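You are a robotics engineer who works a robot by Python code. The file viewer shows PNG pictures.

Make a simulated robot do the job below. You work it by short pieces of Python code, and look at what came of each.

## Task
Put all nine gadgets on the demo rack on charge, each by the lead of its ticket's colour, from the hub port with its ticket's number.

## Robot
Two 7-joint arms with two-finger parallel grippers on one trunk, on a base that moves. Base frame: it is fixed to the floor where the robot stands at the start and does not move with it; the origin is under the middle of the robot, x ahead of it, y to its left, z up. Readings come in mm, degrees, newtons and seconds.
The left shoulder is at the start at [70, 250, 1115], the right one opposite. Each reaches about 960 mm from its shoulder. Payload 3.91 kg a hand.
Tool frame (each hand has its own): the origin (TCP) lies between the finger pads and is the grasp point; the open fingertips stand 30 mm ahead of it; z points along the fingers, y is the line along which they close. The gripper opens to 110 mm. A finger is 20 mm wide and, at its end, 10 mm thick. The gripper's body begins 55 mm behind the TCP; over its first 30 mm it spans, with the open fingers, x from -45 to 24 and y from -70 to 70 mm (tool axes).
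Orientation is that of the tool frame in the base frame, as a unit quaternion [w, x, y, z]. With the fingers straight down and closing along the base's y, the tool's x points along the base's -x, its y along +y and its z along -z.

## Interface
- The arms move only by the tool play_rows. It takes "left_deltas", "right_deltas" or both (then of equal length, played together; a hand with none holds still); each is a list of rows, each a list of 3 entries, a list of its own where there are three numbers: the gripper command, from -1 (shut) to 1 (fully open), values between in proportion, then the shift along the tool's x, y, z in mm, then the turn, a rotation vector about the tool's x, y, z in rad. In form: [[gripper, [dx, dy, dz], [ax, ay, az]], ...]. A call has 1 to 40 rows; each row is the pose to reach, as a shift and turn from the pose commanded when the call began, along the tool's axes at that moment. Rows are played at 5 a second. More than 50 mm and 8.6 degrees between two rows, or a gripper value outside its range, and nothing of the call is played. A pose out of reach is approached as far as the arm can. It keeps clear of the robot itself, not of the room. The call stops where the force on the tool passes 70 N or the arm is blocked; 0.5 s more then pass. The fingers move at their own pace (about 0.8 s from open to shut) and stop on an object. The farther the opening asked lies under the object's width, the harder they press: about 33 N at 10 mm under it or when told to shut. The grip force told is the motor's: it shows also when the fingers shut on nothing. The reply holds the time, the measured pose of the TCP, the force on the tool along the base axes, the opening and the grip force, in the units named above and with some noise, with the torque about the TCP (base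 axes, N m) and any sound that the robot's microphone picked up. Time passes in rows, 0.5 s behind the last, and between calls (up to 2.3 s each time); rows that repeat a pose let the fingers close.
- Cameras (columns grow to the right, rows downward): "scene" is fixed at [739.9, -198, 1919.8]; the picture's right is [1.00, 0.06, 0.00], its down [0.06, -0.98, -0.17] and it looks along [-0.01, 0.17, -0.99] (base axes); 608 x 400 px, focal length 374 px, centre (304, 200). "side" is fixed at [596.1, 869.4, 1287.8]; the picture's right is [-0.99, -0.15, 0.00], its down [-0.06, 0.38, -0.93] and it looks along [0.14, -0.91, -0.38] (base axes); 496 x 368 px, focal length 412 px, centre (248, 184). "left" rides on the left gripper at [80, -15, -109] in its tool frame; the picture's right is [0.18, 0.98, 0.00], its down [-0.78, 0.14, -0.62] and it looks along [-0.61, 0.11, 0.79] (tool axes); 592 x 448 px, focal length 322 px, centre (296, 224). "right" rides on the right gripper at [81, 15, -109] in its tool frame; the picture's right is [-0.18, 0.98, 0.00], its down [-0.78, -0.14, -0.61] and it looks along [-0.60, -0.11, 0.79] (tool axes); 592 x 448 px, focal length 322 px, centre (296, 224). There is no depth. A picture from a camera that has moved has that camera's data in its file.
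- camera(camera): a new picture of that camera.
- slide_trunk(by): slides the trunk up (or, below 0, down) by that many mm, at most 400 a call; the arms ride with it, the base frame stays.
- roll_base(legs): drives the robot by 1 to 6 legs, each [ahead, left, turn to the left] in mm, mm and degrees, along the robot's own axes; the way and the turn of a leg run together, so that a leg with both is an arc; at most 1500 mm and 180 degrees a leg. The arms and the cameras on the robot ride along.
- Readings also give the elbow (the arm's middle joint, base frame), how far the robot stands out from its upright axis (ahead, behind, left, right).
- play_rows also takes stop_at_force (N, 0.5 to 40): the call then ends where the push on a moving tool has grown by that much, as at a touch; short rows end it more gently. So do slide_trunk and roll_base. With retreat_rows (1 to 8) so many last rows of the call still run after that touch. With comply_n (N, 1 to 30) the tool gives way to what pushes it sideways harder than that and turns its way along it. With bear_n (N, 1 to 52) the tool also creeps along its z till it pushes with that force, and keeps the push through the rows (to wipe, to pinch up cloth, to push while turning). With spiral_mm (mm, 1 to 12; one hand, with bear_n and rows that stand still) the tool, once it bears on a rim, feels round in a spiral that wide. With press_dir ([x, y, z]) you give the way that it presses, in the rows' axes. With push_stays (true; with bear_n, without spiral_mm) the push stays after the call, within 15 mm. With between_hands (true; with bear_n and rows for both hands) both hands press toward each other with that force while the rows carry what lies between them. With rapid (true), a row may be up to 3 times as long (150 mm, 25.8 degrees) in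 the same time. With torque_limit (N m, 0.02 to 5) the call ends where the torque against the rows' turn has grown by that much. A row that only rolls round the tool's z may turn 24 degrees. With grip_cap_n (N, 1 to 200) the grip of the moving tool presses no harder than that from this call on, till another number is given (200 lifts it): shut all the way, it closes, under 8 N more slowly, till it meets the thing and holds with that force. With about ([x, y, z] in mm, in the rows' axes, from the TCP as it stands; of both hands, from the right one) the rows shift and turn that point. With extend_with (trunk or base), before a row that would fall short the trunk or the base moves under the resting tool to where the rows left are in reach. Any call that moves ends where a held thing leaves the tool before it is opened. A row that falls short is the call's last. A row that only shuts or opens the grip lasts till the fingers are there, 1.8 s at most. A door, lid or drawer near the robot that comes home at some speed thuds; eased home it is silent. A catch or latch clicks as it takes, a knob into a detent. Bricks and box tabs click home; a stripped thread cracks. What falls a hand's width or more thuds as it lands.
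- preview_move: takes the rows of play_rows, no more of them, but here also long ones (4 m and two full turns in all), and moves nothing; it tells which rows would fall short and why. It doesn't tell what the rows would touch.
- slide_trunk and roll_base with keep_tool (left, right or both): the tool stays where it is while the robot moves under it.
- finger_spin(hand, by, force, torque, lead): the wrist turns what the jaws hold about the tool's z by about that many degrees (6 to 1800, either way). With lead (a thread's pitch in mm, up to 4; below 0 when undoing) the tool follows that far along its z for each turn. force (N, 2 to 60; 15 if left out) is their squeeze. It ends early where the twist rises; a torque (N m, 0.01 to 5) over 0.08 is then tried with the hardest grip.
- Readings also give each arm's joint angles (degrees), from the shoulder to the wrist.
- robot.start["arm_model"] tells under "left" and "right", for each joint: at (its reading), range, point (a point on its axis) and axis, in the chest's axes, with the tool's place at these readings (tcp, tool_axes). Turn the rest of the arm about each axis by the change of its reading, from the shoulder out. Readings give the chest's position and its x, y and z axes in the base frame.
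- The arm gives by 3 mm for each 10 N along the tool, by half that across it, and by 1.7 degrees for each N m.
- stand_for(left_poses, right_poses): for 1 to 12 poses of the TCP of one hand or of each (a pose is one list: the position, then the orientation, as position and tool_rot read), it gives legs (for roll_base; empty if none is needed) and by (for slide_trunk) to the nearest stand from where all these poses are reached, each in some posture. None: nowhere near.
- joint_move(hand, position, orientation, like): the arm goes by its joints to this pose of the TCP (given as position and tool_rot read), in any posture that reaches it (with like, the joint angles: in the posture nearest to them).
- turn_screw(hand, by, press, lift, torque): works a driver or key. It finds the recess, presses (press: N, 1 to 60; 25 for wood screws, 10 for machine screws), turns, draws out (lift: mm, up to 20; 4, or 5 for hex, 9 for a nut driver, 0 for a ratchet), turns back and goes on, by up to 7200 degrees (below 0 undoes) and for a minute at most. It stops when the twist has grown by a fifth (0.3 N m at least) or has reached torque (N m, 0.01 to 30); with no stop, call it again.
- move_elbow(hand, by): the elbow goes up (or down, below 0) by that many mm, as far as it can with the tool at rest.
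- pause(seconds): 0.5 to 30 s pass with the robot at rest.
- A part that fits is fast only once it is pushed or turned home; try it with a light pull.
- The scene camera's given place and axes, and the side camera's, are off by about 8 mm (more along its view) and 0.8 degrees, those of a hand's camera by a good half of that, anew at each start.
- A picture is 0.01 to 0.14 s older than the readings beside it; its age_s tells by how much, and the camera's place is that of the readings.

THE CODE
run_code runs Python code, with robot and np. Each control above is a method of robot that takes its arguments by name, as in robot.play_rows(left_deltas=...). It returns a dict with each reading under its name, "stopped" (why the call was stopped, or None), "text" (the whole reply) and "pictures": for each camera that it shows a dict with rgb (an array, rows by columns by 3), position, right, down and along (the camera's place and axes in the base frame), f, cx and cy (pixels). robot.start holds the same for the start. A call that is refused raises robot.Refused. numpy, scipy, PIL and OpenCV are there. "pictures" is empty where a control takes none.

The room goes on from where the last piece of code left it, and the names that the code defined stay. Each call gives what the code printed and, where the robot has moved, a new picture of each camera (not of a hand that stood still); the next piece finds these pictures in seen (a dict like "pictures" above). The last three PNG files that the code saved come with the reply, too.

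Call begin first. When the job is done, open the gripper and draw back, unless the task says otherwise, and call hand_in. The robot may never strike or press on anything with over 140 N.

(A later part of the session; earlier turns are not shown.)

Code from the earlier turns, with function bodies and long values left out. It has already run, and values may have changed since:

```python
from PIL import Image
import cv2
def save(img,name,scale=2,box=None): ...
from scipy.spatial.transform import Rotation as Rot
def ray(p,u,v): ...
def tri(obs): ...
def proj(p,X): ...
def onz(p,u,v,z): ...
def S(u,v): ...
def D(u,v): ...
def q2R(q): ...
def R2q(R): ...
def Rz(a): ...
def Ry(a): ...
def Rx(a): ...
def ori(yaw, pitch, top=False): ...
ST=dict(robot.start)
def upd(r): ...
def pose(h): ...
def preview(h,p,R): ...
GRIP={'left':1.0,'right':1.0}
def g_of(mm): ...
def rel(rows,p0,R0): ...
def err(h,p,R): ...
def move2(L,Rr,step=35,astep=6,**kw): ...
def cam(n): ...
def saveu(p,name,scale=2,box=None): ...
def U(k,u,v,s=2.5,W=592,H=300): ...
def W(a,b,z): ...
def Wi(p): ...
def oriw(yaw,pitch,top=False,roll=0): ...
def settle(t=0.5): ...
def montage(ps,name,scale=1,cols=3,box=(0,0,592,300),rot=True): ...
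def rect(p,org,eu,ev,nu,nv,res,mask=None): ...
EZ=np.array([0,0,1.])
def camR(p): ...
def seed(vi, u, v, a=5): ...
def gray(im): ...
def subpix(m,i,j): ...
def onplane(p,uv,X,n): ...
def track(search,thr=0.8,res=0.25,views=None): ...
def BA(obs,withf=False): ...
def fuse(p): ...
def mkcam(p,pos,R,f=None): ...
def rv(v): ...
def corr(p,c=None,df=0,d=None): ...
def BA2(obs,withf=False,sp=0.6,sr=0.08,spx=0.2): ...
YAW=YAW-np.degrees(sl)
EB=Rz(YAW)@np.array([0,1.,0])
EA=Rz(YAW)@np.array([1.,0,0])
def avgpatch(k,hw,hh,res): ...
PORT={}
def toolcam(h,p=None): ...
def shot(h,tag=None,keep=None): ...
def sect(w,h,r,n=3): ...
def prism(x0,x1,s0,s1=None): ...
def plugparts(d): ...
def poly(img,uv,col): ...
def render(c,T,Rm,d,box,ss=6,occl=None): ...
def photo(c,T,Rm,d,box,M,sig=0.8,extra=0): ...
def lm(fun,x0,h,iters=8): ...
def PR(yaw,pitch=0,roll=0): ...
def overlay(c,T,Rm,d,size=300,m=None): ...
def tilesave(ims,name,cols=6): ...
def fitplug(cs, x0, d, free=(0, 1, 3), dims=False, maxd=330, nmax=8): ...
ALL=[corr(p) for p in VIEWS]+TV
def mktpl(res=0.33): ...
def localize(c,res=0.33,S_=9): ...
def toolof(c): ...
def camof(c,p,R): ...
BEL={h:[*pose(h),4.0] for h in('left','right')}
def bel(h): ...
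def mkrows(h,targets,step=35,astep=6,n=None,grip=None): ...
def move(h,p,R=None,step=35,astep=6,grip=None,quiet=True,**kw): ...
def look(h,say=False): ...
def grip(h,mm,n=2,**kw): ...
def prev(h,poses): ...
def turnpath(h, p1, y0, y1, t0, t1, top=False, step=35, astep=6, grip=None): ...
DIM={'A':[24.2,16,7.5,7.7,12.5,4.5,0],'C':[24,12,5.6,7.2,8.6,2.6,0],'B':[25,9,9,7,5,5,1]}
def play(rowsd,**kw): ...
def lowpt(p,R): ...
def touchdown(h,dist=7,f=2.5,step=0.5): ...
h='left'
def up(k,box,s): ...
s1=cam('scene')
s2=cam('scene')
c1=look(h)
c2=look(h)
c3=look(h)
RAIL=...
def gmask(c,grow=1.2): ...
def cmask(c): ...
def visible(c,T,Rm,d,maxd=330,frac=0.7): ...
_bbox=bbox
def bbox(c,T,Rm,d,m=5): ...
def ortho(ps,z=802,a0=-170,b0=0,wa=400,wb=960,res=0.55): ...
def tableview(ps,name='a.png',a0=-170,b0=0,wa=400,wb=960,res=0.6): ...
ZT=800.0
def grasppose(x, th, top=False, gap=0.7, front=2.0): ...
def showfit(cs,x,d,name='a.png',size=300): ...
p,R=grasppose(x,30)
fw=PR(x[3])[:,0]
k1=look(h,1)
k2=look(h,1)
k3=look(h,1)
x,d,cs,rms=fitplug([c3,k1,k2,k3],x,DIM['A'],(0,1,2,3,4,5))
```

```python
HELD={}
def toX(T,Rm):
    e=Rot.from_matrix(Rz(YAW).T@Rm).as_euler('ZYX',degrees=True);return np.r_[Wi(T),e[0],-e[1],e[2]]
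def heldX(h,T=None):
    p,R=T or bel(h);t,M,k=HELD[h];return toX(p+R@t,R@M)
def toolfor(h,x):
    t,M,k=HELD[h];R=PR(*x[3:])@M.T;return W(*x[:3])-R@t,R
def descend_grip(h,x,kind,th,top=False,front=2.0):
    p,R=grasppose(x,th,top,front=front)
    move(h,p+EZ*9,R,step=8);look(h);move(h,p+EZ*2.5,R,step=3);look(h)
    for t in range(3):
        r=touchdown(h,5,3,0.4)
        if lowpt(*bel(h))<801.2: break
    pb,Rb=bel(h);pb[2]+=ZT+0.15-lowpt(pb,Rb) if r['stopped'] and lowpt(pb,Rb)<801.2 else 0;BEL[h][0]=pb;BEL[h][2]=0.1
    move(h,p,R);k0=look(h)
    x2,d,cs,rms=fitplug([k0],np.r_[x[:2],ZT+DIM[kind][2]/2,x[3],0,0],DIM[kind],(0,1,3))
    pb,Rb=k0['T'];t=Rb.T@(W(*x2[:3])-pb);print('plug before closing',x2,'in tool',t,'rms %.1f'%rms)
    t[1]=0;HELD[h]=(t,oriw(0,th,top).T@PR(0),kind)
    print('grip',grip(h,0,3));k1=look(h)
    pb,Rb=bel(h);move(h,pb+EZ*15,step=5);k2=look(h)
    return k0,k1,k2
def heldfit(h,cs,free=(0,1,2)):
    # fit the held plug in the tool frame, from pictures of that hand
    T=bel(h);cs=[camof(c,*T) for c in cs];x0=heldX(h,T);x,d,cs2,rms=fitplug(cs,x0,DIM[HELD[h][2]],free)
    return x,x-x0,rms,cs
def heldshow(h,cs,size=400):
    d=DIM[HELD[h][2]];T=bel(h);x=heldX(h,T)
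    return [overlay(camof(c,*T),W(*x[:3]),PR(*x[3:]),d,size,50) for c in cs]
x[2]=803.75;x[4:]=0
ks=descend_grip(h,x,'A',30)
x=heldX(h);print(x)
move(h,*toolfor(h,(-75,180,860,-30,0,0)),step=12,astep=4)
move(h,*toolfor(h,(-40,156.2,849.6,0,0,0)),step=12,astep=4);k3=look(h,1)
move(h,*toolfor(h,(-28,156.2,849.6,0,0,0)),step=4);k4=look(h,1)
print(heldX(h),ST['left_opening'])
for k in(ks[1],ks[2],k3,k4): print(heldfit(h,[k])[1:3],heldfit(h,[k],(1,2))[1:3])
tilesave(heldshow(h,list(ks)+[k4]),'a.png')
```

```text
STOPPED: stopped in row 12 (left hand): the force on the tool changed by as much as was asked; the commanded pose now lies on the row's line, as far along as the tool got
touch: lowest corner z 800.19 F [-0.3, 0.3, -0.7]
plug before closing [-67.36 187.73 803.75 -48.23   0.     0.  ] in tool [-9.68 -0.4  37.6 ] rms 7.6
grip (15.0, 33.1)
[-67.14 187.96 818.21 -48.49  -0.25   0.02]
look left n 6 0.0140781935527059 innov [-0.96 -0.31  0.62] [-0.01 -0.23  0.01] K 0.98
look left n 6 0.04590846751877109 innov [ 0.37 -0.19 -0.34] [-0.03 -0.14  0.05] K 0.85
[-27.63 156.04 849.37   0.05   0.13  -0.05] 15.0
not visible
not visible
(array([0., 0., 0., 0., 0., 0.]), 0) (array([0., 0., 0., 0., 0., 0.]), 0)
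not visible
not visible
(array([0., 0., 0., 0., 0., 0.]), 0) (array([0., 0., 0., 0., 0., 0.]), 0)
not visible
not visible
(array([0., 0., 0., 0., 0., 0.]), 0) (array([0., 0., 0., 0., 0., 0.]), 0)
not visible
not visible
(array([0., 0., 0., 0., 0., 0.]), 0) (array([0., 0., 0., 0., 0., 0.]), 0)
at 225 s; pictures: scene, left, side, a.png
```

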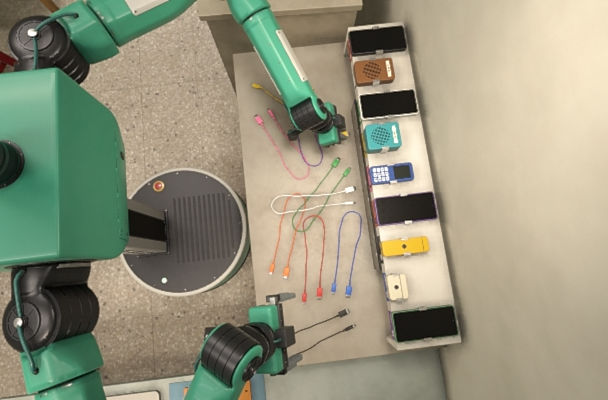

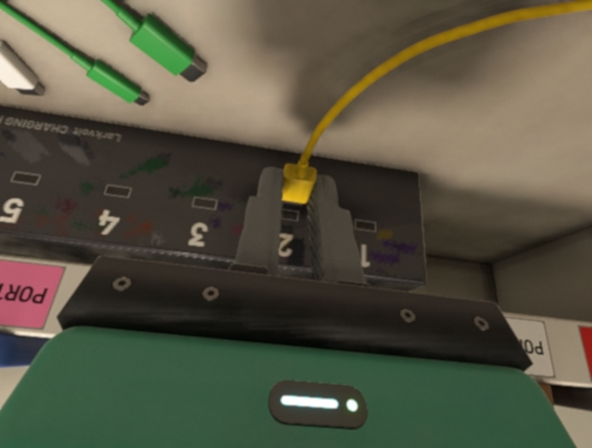

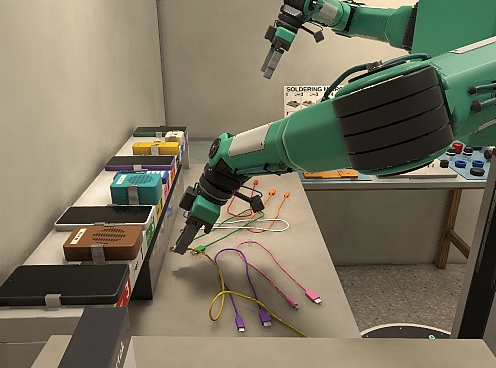

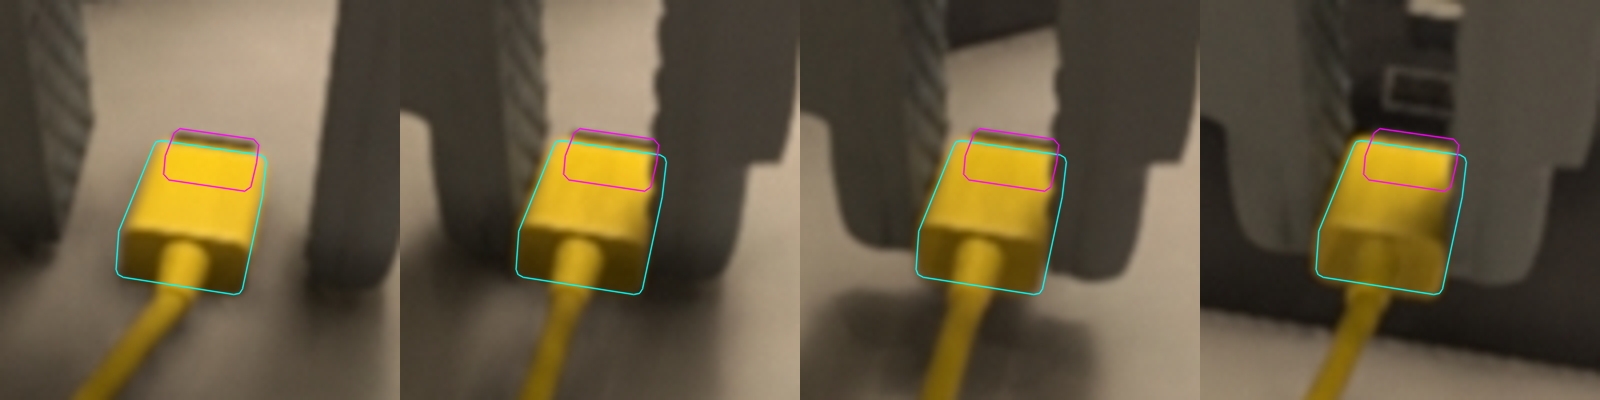

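```python
def force(h,t=0.6):
    settle(t);return np.array(ST[h+'_force'])@Rz(YAW)
def place_tip(h,port,a,tol=0.35,it=4,off=(0,0)):
    P_=Wi(PORT[port])
    for i in range(it):
        move(h,*toolfor(h,(a,P_[1]+off[0],P_[2]+off[1],0,0,0)),step=5);c=look(h);x=heldX(h)
        if np.hypot(x[1]-P_[1]-off[0],x[2]-P_[2]-off[1])<tol: break
    print('at',x-np.r_[0,P_[1:],0,0,0],'n',c['nloc']);return c
def push(h,d,n,f):
    p,R=bel(h);return play({h:[(GRIP[h],p+EA*d*(i+1)/n,R) for i in range(n)]},stop_at_force=f)
c=place_tip(h,'hp2',-11);F0=force(h,1.5);print(F0)
for i in range(8):
    r=push(h,1.5,3,12);c=look(h);F=force(h)-F0;print(heldX(h)-np.r_[Wi(PORT['hp2']),0,0,0],F,ST[h+'_torque'],c['nloc'])
    if r['stopped'] or F[0]<-10: break
print(r['text'])
tilesave(heldshow(h,[k4,c]),'a.png')
```

```text
at [-10.98   0.02  -0.22   0.01   0.05   0.03] n 4
[0.11 0.59 0.6 ]
[-8.73  0.15 -0.22  0.09 -0.02  0.06] [-1.08 -0.93  0.  ] [0.02, 0.01, 0.01] 4
[-7.51 -0.47 -0.19  0.01  0.01  0.05] [ 0.11 -0.53 -0.7 ] [0.0, 0.01, -0.01] 4
[-6.18 -0.13 -0.56  0.02 -0.07  0.03] [-2.19 -0.32 -1.6 ] [0.02, 0.09, -0.02] 4
[-5.39 -0.15 -0.6  -0.01 -0.14  0.03] [-3.43 -1.01 -2.1 ] [-0.05, 0.1, -0.02] 4
[-4.45 -0.05 -0.62 -0.   -0.28  0.03] [-6.25 -1.43 -0.9 ] [-0.06, 0.19, -0.01] 4
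[-3.75  0.01 -0.55  0.03 -0.55  0.09] [-6.81 -0.61 -2.4 ] [-0.1, 0.22, 0.01] 4
[-3.25 -0.05 -0.54  0.07 -0.52  0.12] [-8.31 -0.45 -0.3 ] [-0.04, 0.23, 0.01] 4
[-2.55 -0.11 -0.58  0.12 -0.49  0.17] [-9.88  1.56  0.4 ] [0.02, 0.3, 0.08] 4
time: 244.1
left_position: [846.4, 191.7, 876.8]
left_tool_rot: [0.253, -0.086, 0.963, 0.024]
left_force: [-11.3, 0.4, 0.6]
left_torque: [0.01, 0.29, 0.08]
left_opening: 15.0
left_grip_force: 32.9
left_joint angles: [81.2, 31.2, -107.3, 89.9, -129.1, 57.2, -104.3]
left_elbow: [522.3, 427.7, 1184.1]
right_position: [715.8, -327.4, 1150.1]
right_tool_rot: [0.213, -0.087, 0.973, 0.019]
right_force: [-0.2, 0.2, 0.1]
right_torque: [0.01, -0.02, 0.01]
right_opening: 109.8
right_grip_force: 0.0
right_joint angles: [99.5, 76.8, -85.1, 133.9, -99.7, 85.4, -122.5]
right_elbow: [481.1, -673.7, 1262.1]
left joints allow a turn about the tool's z of: [90.0, -320.0]
trunk travel left (down, up): [-681.0, 259.0]
robot x, y, heading: [189.4, -82.3, 10.3]
stands out: [718.0, 290.0, 522.0, 708.0]
chest position: [192.9, -81.5, 1244.7]
chest axes: [[0.9835, 0.1809, -0.0023], [-0.1809, 0.9835, 0.0007], [0.0023, -0.0002, 1.0]]
at 245 s; pictures: scene, left, side, a.png
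```

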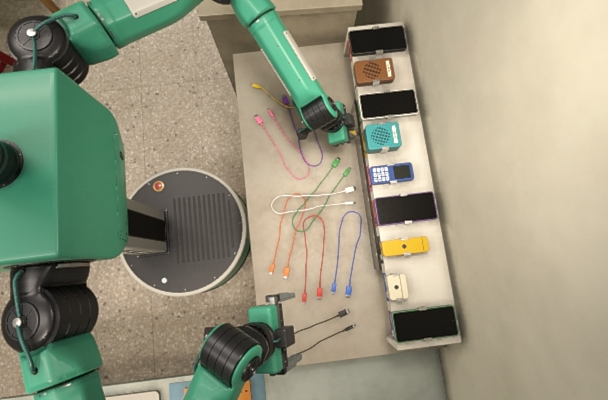

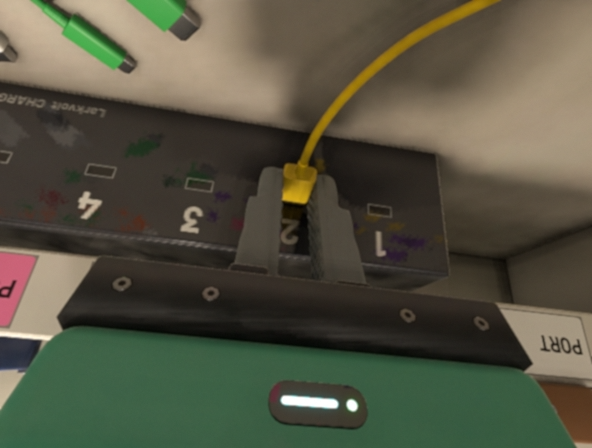

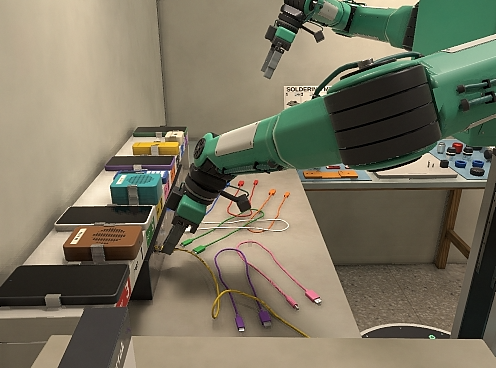

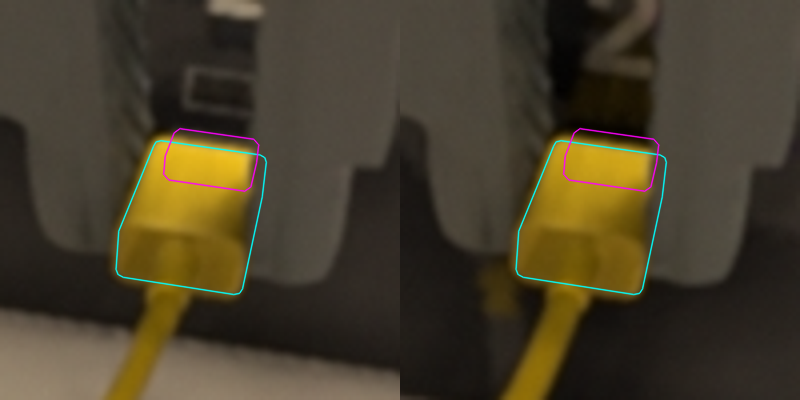

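```python
for i in range(7):
    r=push(h,1.2,3,12);c=look(h);F=force(h)-F0;print(heldX(h)-np.r_[Wi(PORT['hp2']),0,0,0],F,ST[h+'_torque'],c['nloc'],[l for l in r['text'].split('\n') if not l.startswith(('left','right','chest','robot','trunk','stands','time'))])
    if r['stopped'] or F[0]<-19: break
tilesave(heldshow(h,[k4,c]),'a.png')
```

```text
[-2.16 -0.2  -0.58  0.07 -0.62  0.14] [-12.12  -0.18  -0.7 ] [-0.02, 0.3, 0.03] 4 []
SOUND heard snap
[ 0.28 -0.3  -0.57  0.03 -0.49  0.14] [-9.87 -0.68  0.  ] [-0.04, 0.25, 0.04] 4 ['heard: snap']
[ 0.89 -0.31 -0.55  0.04 -0.58  0.12] [-10.22   0.2    0.2 ] [-0.02, 0.29, -0.02] 4 []
[ 1.99 -0.3  -0.56  0.08 -0.7   0.13] [-11.16  -1.06  -2.5 ] [-0.07, 0.34, 0.0] 4 []
[ 2.15 -0.3  -0.56  0.13 -0.84  0.16] [-13.41  -1.16  -1.  ] [-0.08, 0.39, -0.03] 4 []
[ 2.24 -0.3  -0.59  0.   -0.87  0.07] [-16.44  -1.64   0.2 ] [-0.11, 0.35, 0.0] 4 []
[ 2.28 -0.27 -0.57 -0.08 -1.14  0.09] [-17.61  -0.21  -0.3 ] [-0.09, 0.47, -0.03] 4 []
at 259 s; pictures: scene, left, side, a.png
```

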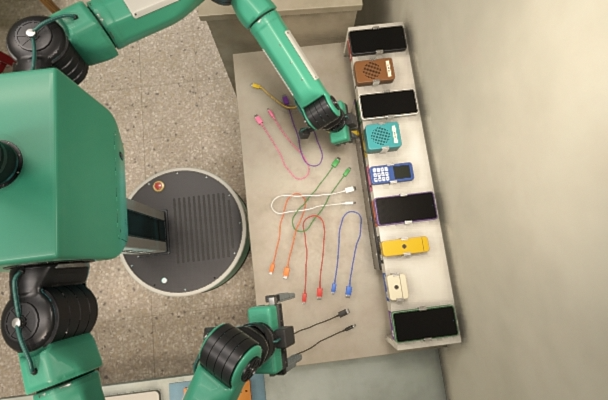

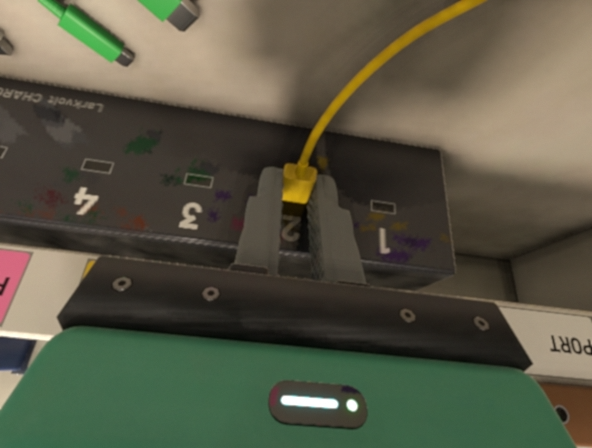

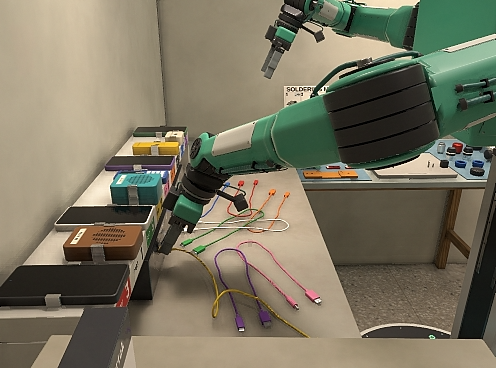

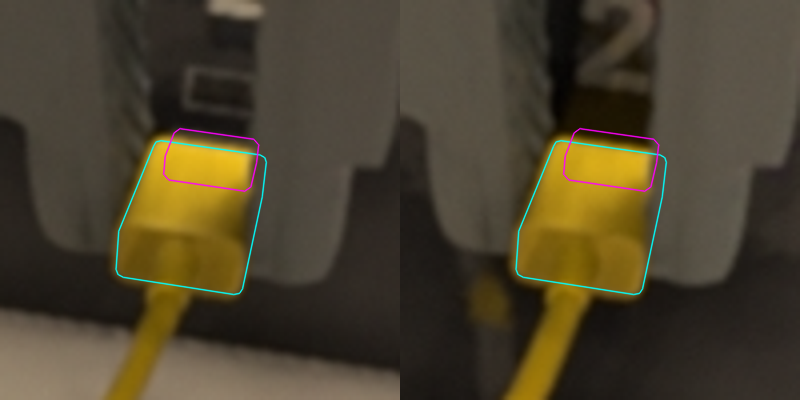

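```python
def corner(h):
    p,R=bel(h);return max(Wi(p+R@np.array([s*10,0,30.]))[0] for s in(-1,1))
print('finger corner a',corner(h))
def relax(h,F0=np.zeros(3)):
    for i in range(3):
        F=force(h,0.8)-F0
        if F[0]>-4: break
        BEL[h][2]=9;p,R=bel(h);play({h:[(GRIP[h],p+EA*F[0]*0.3*k/3,R) for k in(1,2,3)]})
    BEL[h][2]=9;c=look(h);print('relaxed',F,heldX(h));return c
c=relax(h,F0)
print(grip(h,26));k5=look(h)
p,R=bel(h);move(h,p-EA*15+EZ*20,step=8);k6=look(h)
move(h,W(-110,200,930),oriw(-10,30),grip=1);k7=look(h,1)
move(h,W(-95,245,915),oriw(-40,40),grip=1);k8=look(h,1)
move(h,W(-75,160,960),oriw(0,0),grip=1);k9=look(h,1)
x,d,cs,rms=fitplug([k6,k7,k8,k9],(0,156.2,849.6,0,0,0),[23.8,15.6,7.3,0.1,12.5,4.5,0],(0,1,2,3,4));print(x,rms,len(cs));showfit([k6,k7,k8,k9],x,d,size=400)
```

```text
finger corner a -1.1248279495864573
relaxed [-1.27 -1.4  -3.6 ] [  2.   155.93 848.96   0.03  -0.21  -0.  ]
(25.8, 0.1)
look left n 12 0.02615089749957633 innov [ 0.14 -1.68  0.76] [0.13 0.13 0.47] K 0.96
look left n 9 0.02694082886186777 innov [-0.01  1.92 -0.56] [-0.06  0.24 -0.14] K 0.98
look left n 5 0.04562812849236764 innov [-1.05  0.83 -0.36] [-0.21 -0.02 -0.37] K 0.99
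[ -0.84 156.01 851.17  -0.07   3.35   0.  ] 10.572546328132022 4
at 274 s; pictures: scene, left, side, a.png
```

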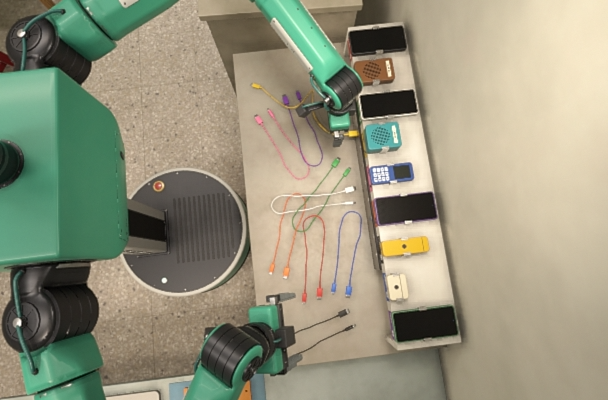

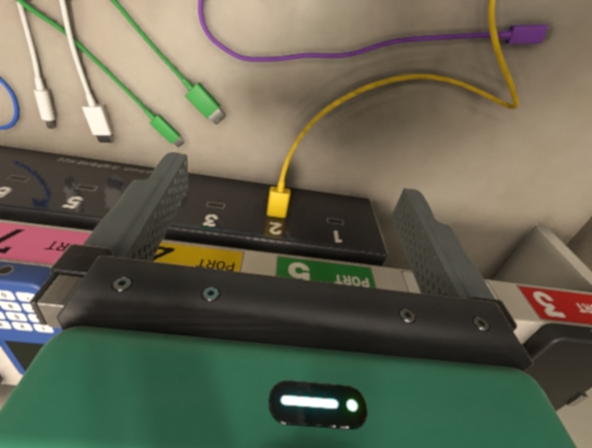

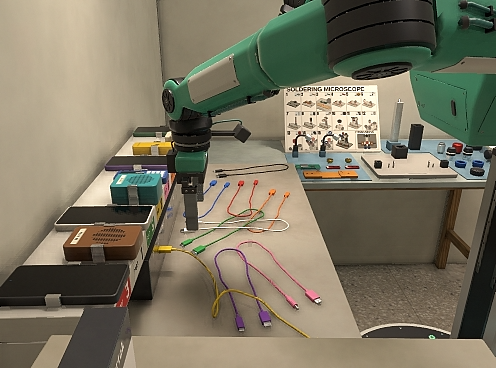

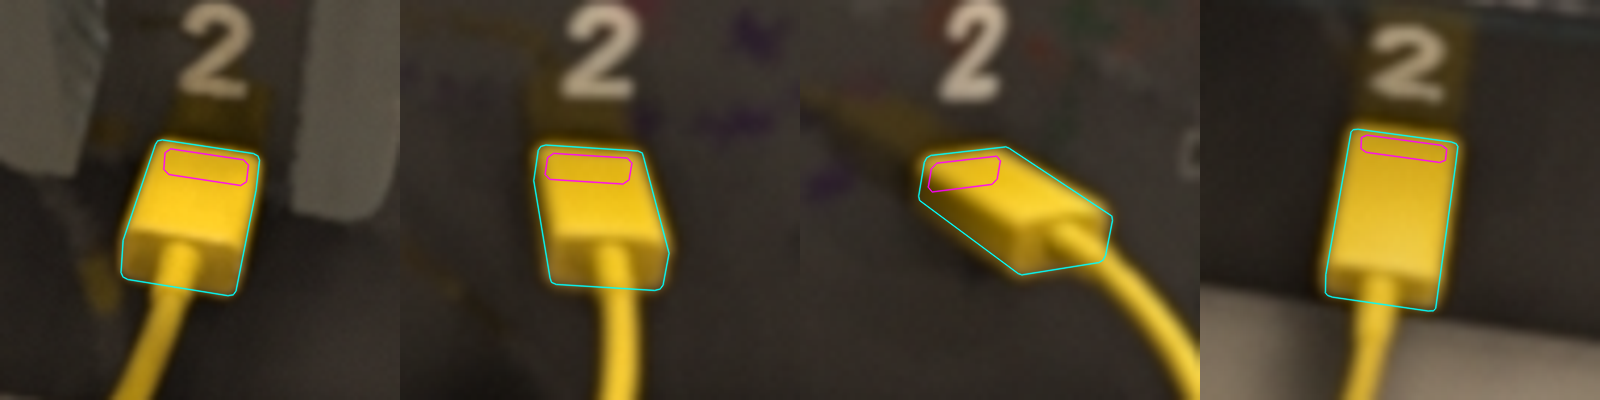

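```python
tl=[]
for c in(k7,k9):
    im=rect(c,W(-12,156.2,853.5),-EB,-EA,450,450,0.1).copy()
    for a in range(-30,6,5):
        v=int(224.5-(a+12)/0.1);cv2.line(im,(0,v),(120,v),(0,255,255),1);cv2.putText(im,str(a),(0,v-2),0,0.4,(255,255,255))
    for b in(-8,0,8): u=int(224.5-b/0.1);cv2.line(im,(u,0),(u,90),(0,255,255),1)
    tl.append(im)
for c,s in((k8,1),):
    im=rect(c,W(-12,156.2+8,849.6),EA,-EZ,450,450,0.1).copy()
    for a in range(-30,6,5):
        u=int(224.5+(a+12)/0.1);cv2.line(im,(u,330),(u,450),(0,255,255),1);cv2.putText(im,str(a),(u+2,445),0,0.4,(255,255,255))
    for z in(-4,0,4): v=int(224.5-z/0.1);cv2.line(im,(380,v),(450,v),(0,255,255),1)
    tl.append(im)
im=rect(k6,W(-24,156.2,849.6),-EB,-EZ,450,450,0.1).copy()
for z in(-4,0,4): v=int(224.5-z/0.1);cv2.line(im,(330,v),(450,v),(0,255,255),1)
for b in(-8,0,8): u=int(224.5-b/0.1);cv2.line(im,(u,0),(u,90),(0,255,255),1)
tl.append(im);tilesave(tl,'a.png')
x,d,cs,rms=fitplug([k6,k7,k8,k9],(0,156.2,849.6,0,0,0),[23.8,15.6,7.3,0.1,12.5,4.5,0],(0,2),True);print(x,d,rms)
```

```text
[  0.42 156.2  850.2    0.     0.     0.  ] [25.38 15.98  7.42  0.1  12.5   4.5   0.  ] 8.758791404494774
at 274 s; pictures: a.png
```

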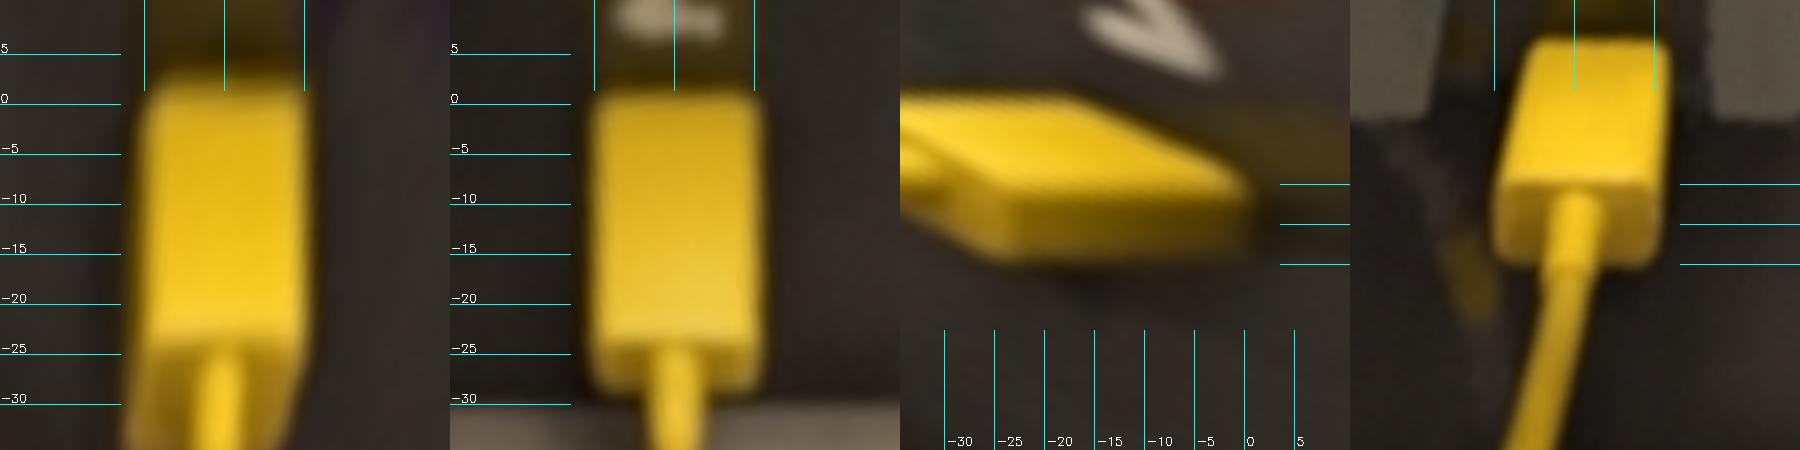

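```python
DIM['A']=[24,16,8,7.7,12,4.5,0]
move(h,W(-100,20,960),oriw(0,0),grip=1);c1=look(h,1)
move(h,W(-85,0,940),oriw(0,8),grip=1);c2=look(h,1)
x,d,cs,rms=fitplug([c1,c2],(-25,-3,804,5,0,0),DIM['A'],(0,1,3));print(x,rms,len(cs))
xb,db,cs2,rms=fitplug([c1,c2]+ALL,(-31,-46,804.5,-1,0,0),DIM['B'],(0,1,2,3),True,nmax=5);print(xb,db,rms,len(cs2))
tilesave([overlay(c,W(*x[:3]),PR(*x[3:]),d,300,45) for c in cs]+[overlay(c,W(*xb[:3]),PR(*xb[3:]),db,300,45) for c in cs2[:4]],'a.png')
def approach(h,x,kind,th,top=False,op=None,front=2.0,back=25):
    p,R=grasppose(x,th,top,front=front);fw=PR(x[3])[:,0];op=op or DIM[kind][1]+12
    move(h,p+EZ*70-fw*back,R,grip=g_of(op));k1=look(h)
    move(h,p+EZ*22,R,step=12);k2=look(h)
    x2,d,cs,rms=fitplug([k1,k2],x,DIM[kind],(0,1,2,3,4,5));print('refit',x2,'%.1f'%rms,len(cs),ST[h+'_joint angles']);return [k1,k2]
ks=approach(h,x,'A',30)
showfit(ks,x,DIM['A'],'b.png')
```

```text
look left n 5 0.04367482796200761 innov [ 0.46 -0.3   0.79] [-0.1   0.04  0.08] K 0.98
look left n 5 0.026386021458321807 innov [-0.08 -1.   -0.69] [0.39 0.05 0.13] K 0.90
[-27.52  -2.58 804.     8.57   0.     0.  ] 3.0196353879552253 2
[-33.66 -45.9  803.22  -3.04   0.     0.  ] [24.71 10.19 12.1   7.13  5.01  7.7   1.  ] 5.458253240589178 5
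refit [-29.03  -3.08 804.97   7.92  -0.99  -0.44] 5.2 2 [89.8, 4.1, -125.5, 80.0, -119.9, 56.6, -76.6]
at 281 s; pictures: scene, left, side, a.png, b.png
```

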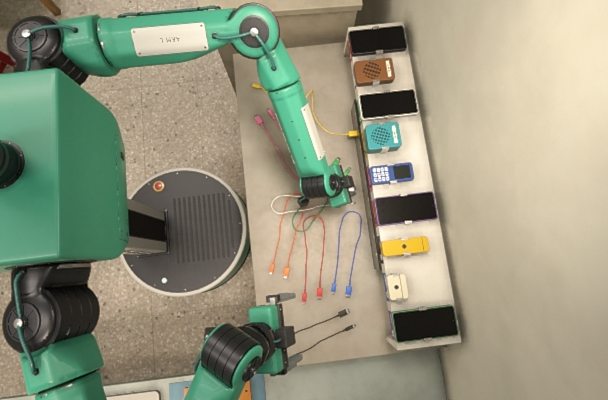

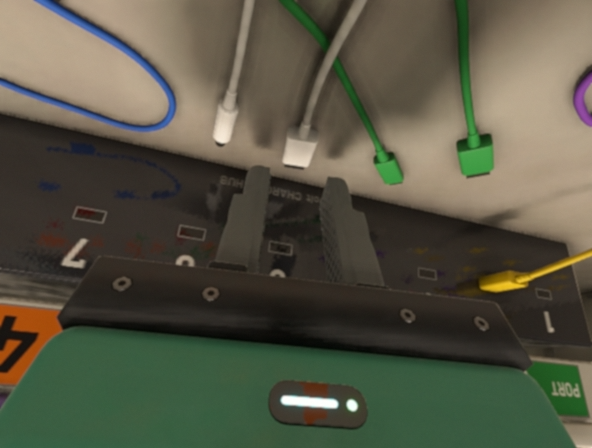

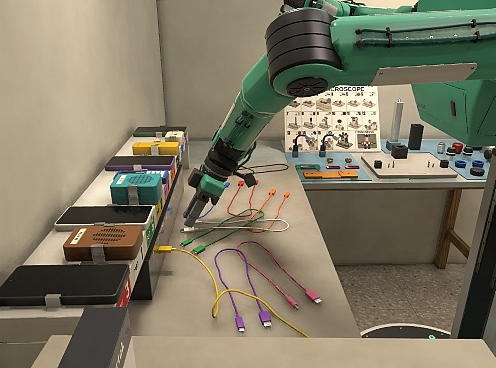

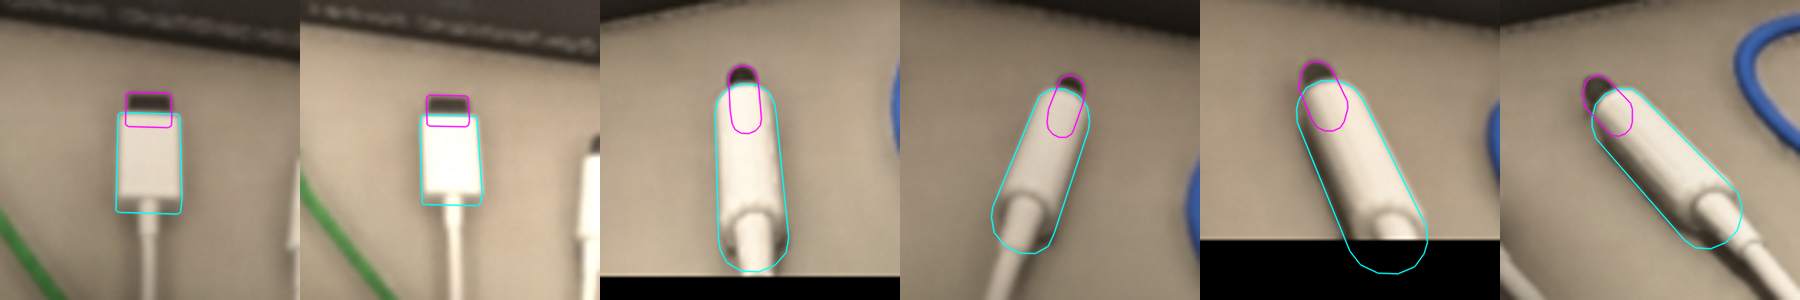

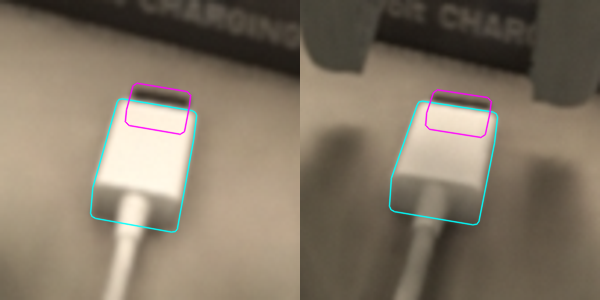

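```python
def descend_grip(h,x,kind,th,top=False,front=2.5,lift=15):
    p,R=grasppose(x,th,top,front=front);d=DIM[kind]
    move(h,p+EZ*9,R,step=8);look(h);move(h,p+EZ*2.2,R,step=3);look(h)
    for t in range(3):
        r=touchdown(h,5,3,0.4)
        if lowpt(*bel(h))<801.2: break
    if lowpt(*bel(h))>802: raise RuntimeError('fingers stopped high')
    pb,Rb=bel(h)
    if r['stopped']: pb[2]+=0.7*(ZT+0.15-lowpt(pb,Rb));BEL[h][0]=pb;BEL[h][2]=0.08
    move(h,p,R);k0=look(h);k0=camof(k0,*k0['T'])
    xp=np.r_[x[:2],ZT+d[2]/2,x[3],0,0];x2,d,cs,rms=fitplug([k0],xp,d,(0,1,3))
    fw=PR(x[3])[:,0];A=W(*xp[:3]);df=(W(*x2[:3])-A)@fw;v=A-fw*d[0]/2-k0['position'];v=np.array([v@fw,v[2]]);n=np.array([-v[1],v[0]])/np.linalg.norm(v)
    S_=np.diag([0.7**2,0.35**2]);u=S_@n*(n[0]*df)/(n@S_@n+0.25**2)
    pb,Rb=k0['T'];t=Rb.T@(A+fw*u[0]+EZ*u[1]-pb);print('before closing',x2,'df %.2f'%df,'u',u,'in tool',t,'rms %.1f'%rms)
    t[1]=0;HELD[h]=(t,oriw(0,th,top).T@PR(0),kind)
    print('grip',grip(h,0,3));k1=look(h)
    pb,Rb=bel(h);move(h,pb+EZ*lift,step=5);k2=look(h)
    return [k0,k1,k2]
def carry(h,x,step=15,astep=4,**kw):
    # held plug to pose x, heading changing evenly (x[3] may be given beyond +-180)
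    x0=heldX(h);x=np.array(x,float);x0[3]+=360*np.round((kw.pop('y0',x0[3])-x0[3])/360)
    k=int(np.ceil(max(np.linalg.norm(x[:3]-x0[:3])/step,np.linalg.norm(x[3:]-x0[3:])/astep,1)))
    r=play({h:[(GRIP[h],*toolfor(h,x0+(x-x0)*i/k)) for i in range(1,k+1)]},**kw);e=err(h,*toolfor(h,x))
    if np.linalg.norm(e[0])>6 or np.linalg.norm(e[1])>1.5 or np.linalg.norm(ST[h+'_force'])>3: print('carry: err',e,'F',ST[h+'_force'])
    return r
def ss(): return cam('scene'),cam('side')
def ssave(L,name='b.png',w=1800):
    n=len(L);s=min(3,w/n/260)
    a=np.hstack([up(k[0],(190,20,450,390),s) for k in L]);b=np.hstack([cv2.resize(k[1]['rgb'][90:368,110:410].astype(np.uint8),(a.shape[1]//n,int(a.shape[1]//n*278/300)),interpolation=cv2.INTER_CUBIC) for k in L])
    Image.fromarray(np.vstack([a[:,:b.shape[1]],b])).save(name)
x=np.array([-28,-2.8,804,8.3,0,0])
ks=descend_grip(h,x,'A',30)
carry(h,(-70,30,900,0,0,0))
carry(h,(-200,120,1020,0,0,0));s1=ss()
carry(h,(-250,220,1080,0,10,0));s2=ss()
k=look(h);tilesave(heldshow(h,ks+[k],300),'a.png');ssave([s1,s2],w=1200);print(ST['left_joint angles'])
```

```text
STOPPED: stopped in row 12 (left hand): the force on the tool changed by as much as was asked; the commanded pose now lies on the row's line, as far along as the tool got
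touch: lowest corner z 800.06 F [-0.4, -0.6, 0.0]
before closing [-25.78  -3.05 804.     7.08   0.     0.  ] df 2.16 u [0.95 0.41] in tool [-9.5  -0.18 37.32] rms 7.9
grip (14.7, 32.8)
carry: err (array([-20.29,  21.1 ,  13.18]), array([ 0.55, -2.72,  0.2 ])) F [0.0, -0.4, -0.8]
[121.9, 47.8, -125.3, 144.3, -125.7, 71.1, -76.6]
at 300 s; pictures: scene, left, side, a.png, b.png
```

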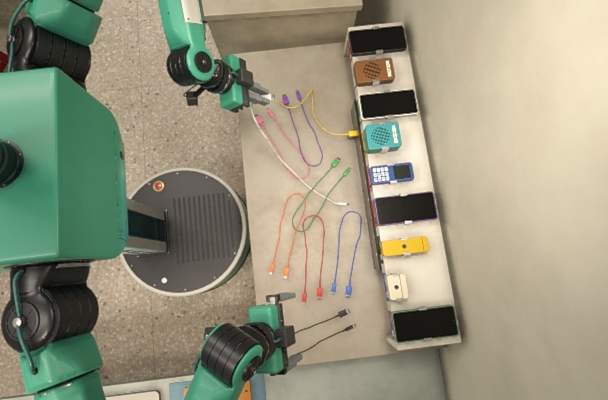

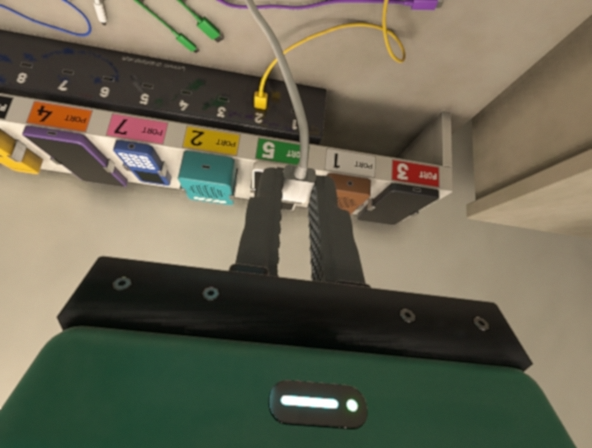

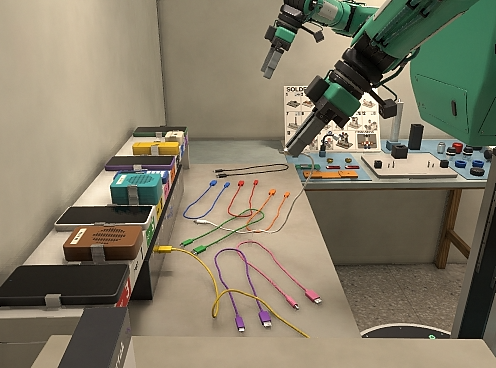

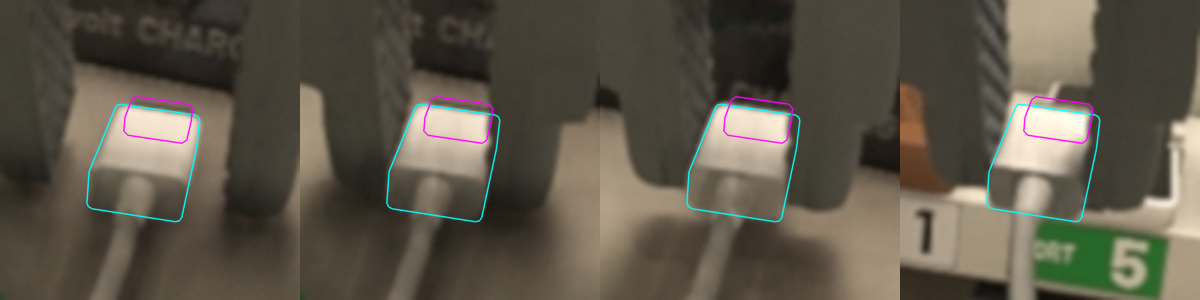

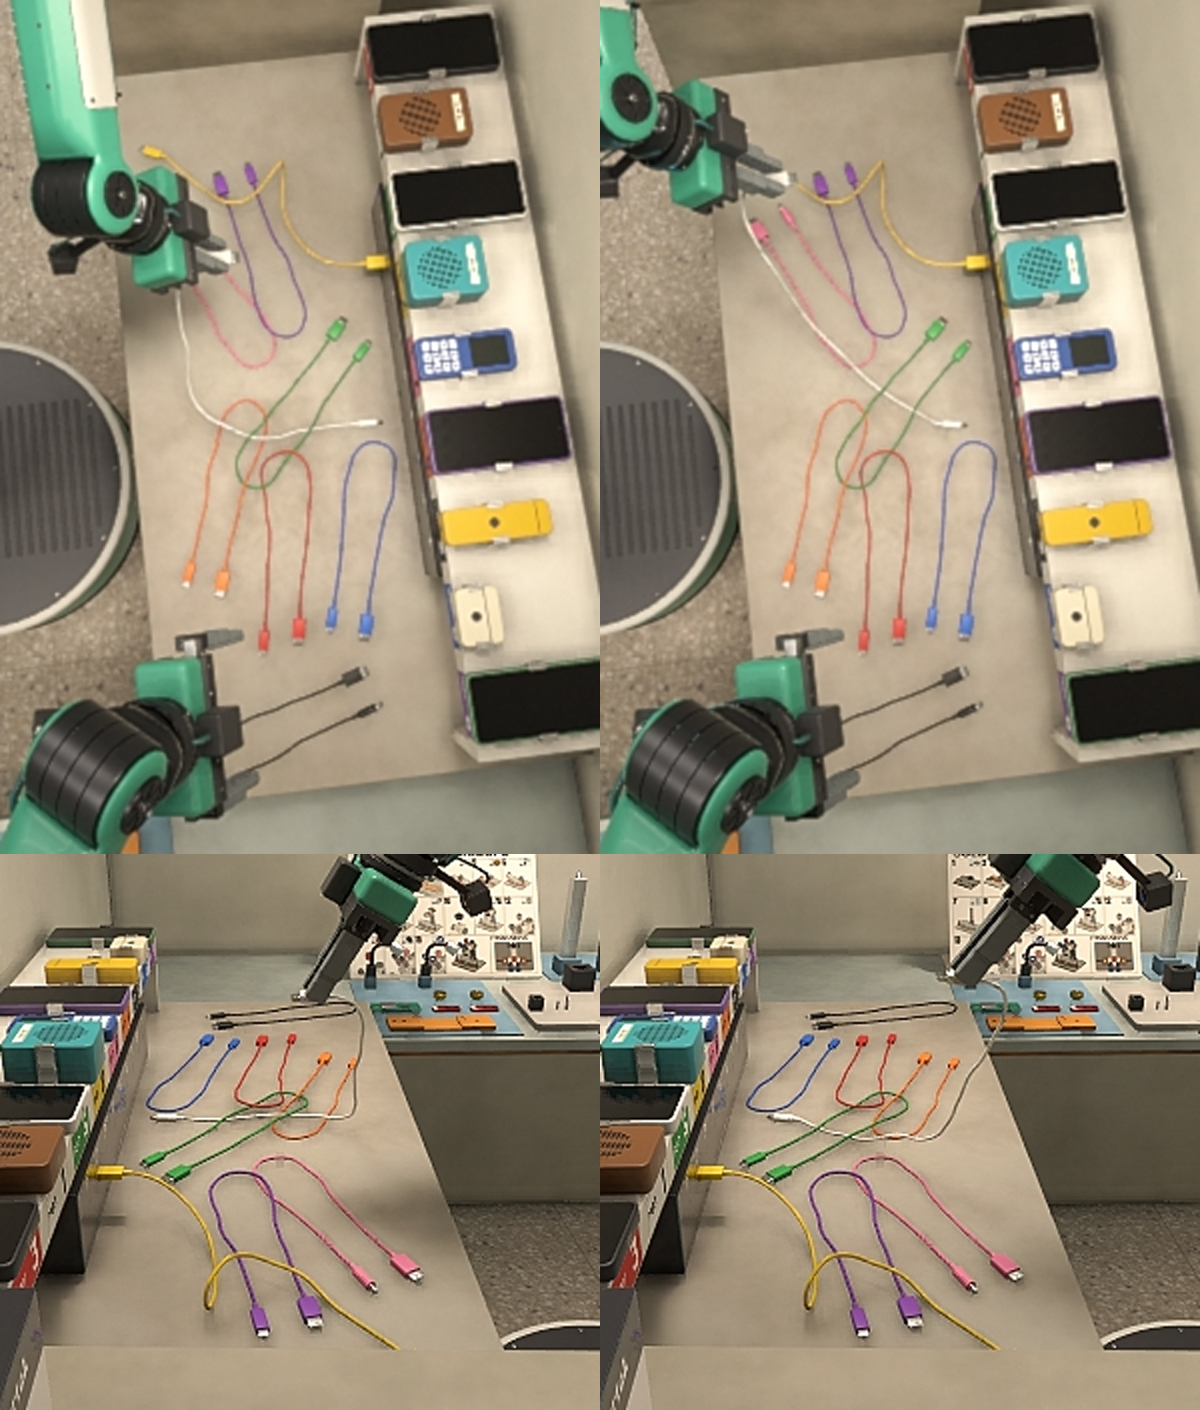

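```python
carry(h,(-215,290,1060,0,0,0),step=8);s1=ss()
carry(h,(-215,360,1060,0,0,0),step=8);s2=ss()
carry(h,(-225,420,1080,0,0,0),step=8);s3=ss()
ssave([s1,s2,s3],w=1500);print(ST['left_joint angles'],ST['left_elbow'])
```

```text
[123.3, 89.9, -118.5, 132.4, -107.6, 71.6, -134.7] [162.8, 576.7, 1247.7]
at 308 s; pictures: scene, left, side, b.png
```

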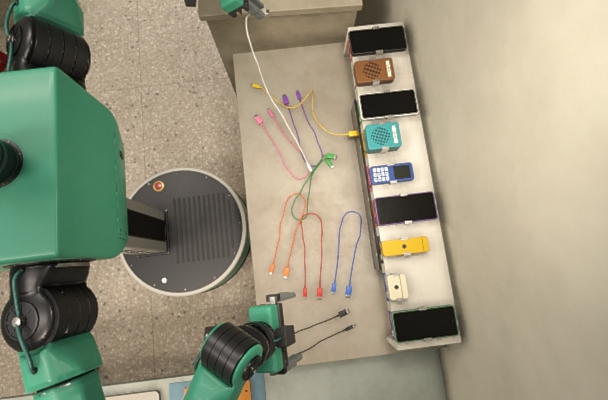

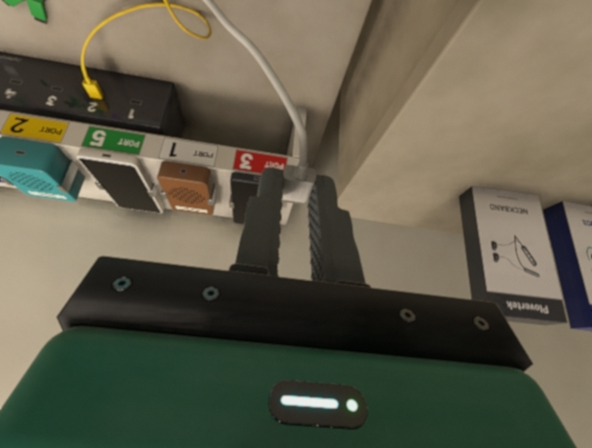

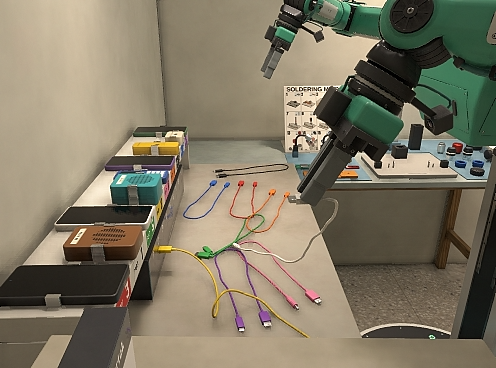

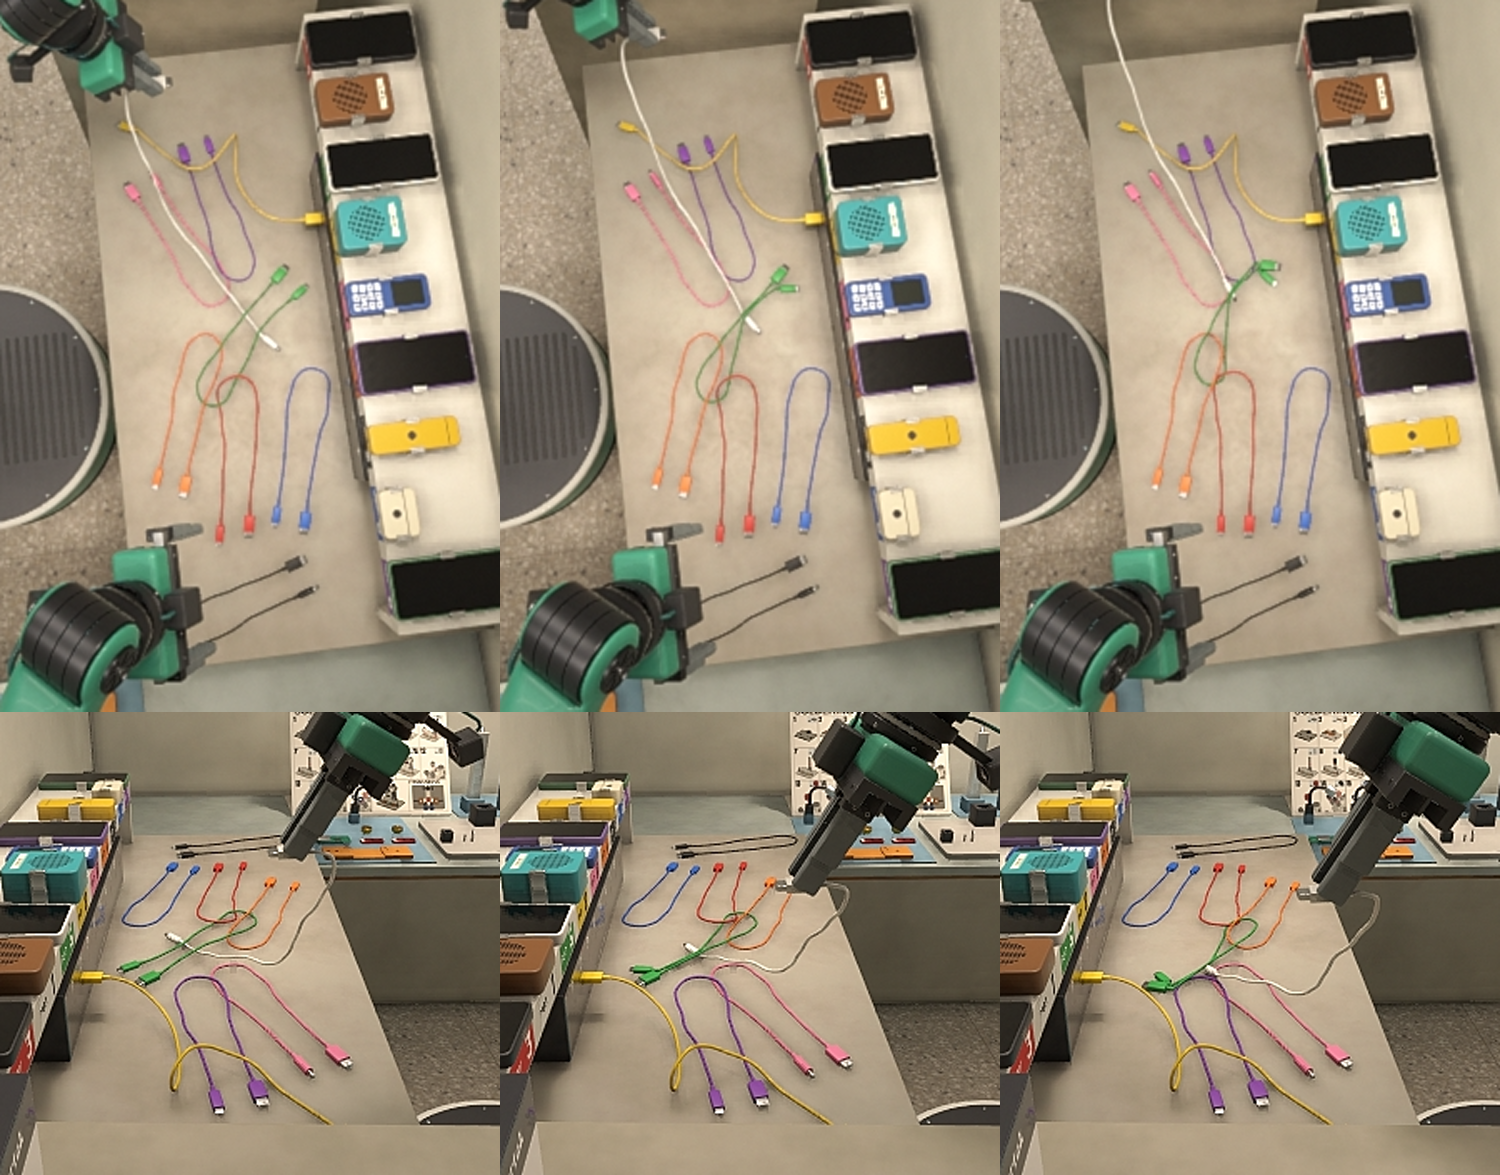

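```python
move('right',W(-150,-100,1020),oriw(0,0));move('right',W(-150,30,980),oriw(0,0));c1=look('right',1)
tableview([c1],'a.png',-150,40,280,400,0.35)
```

```text
look right n 0 None innov [ 2.85 -1.13  0.74] [-0.01 -0.03 -0.17] K 0.98
picture: b = 240 - 0.35*col, a = -10 - 0.35*row
at 313 s; pictures: scene, right, side, a.png
```

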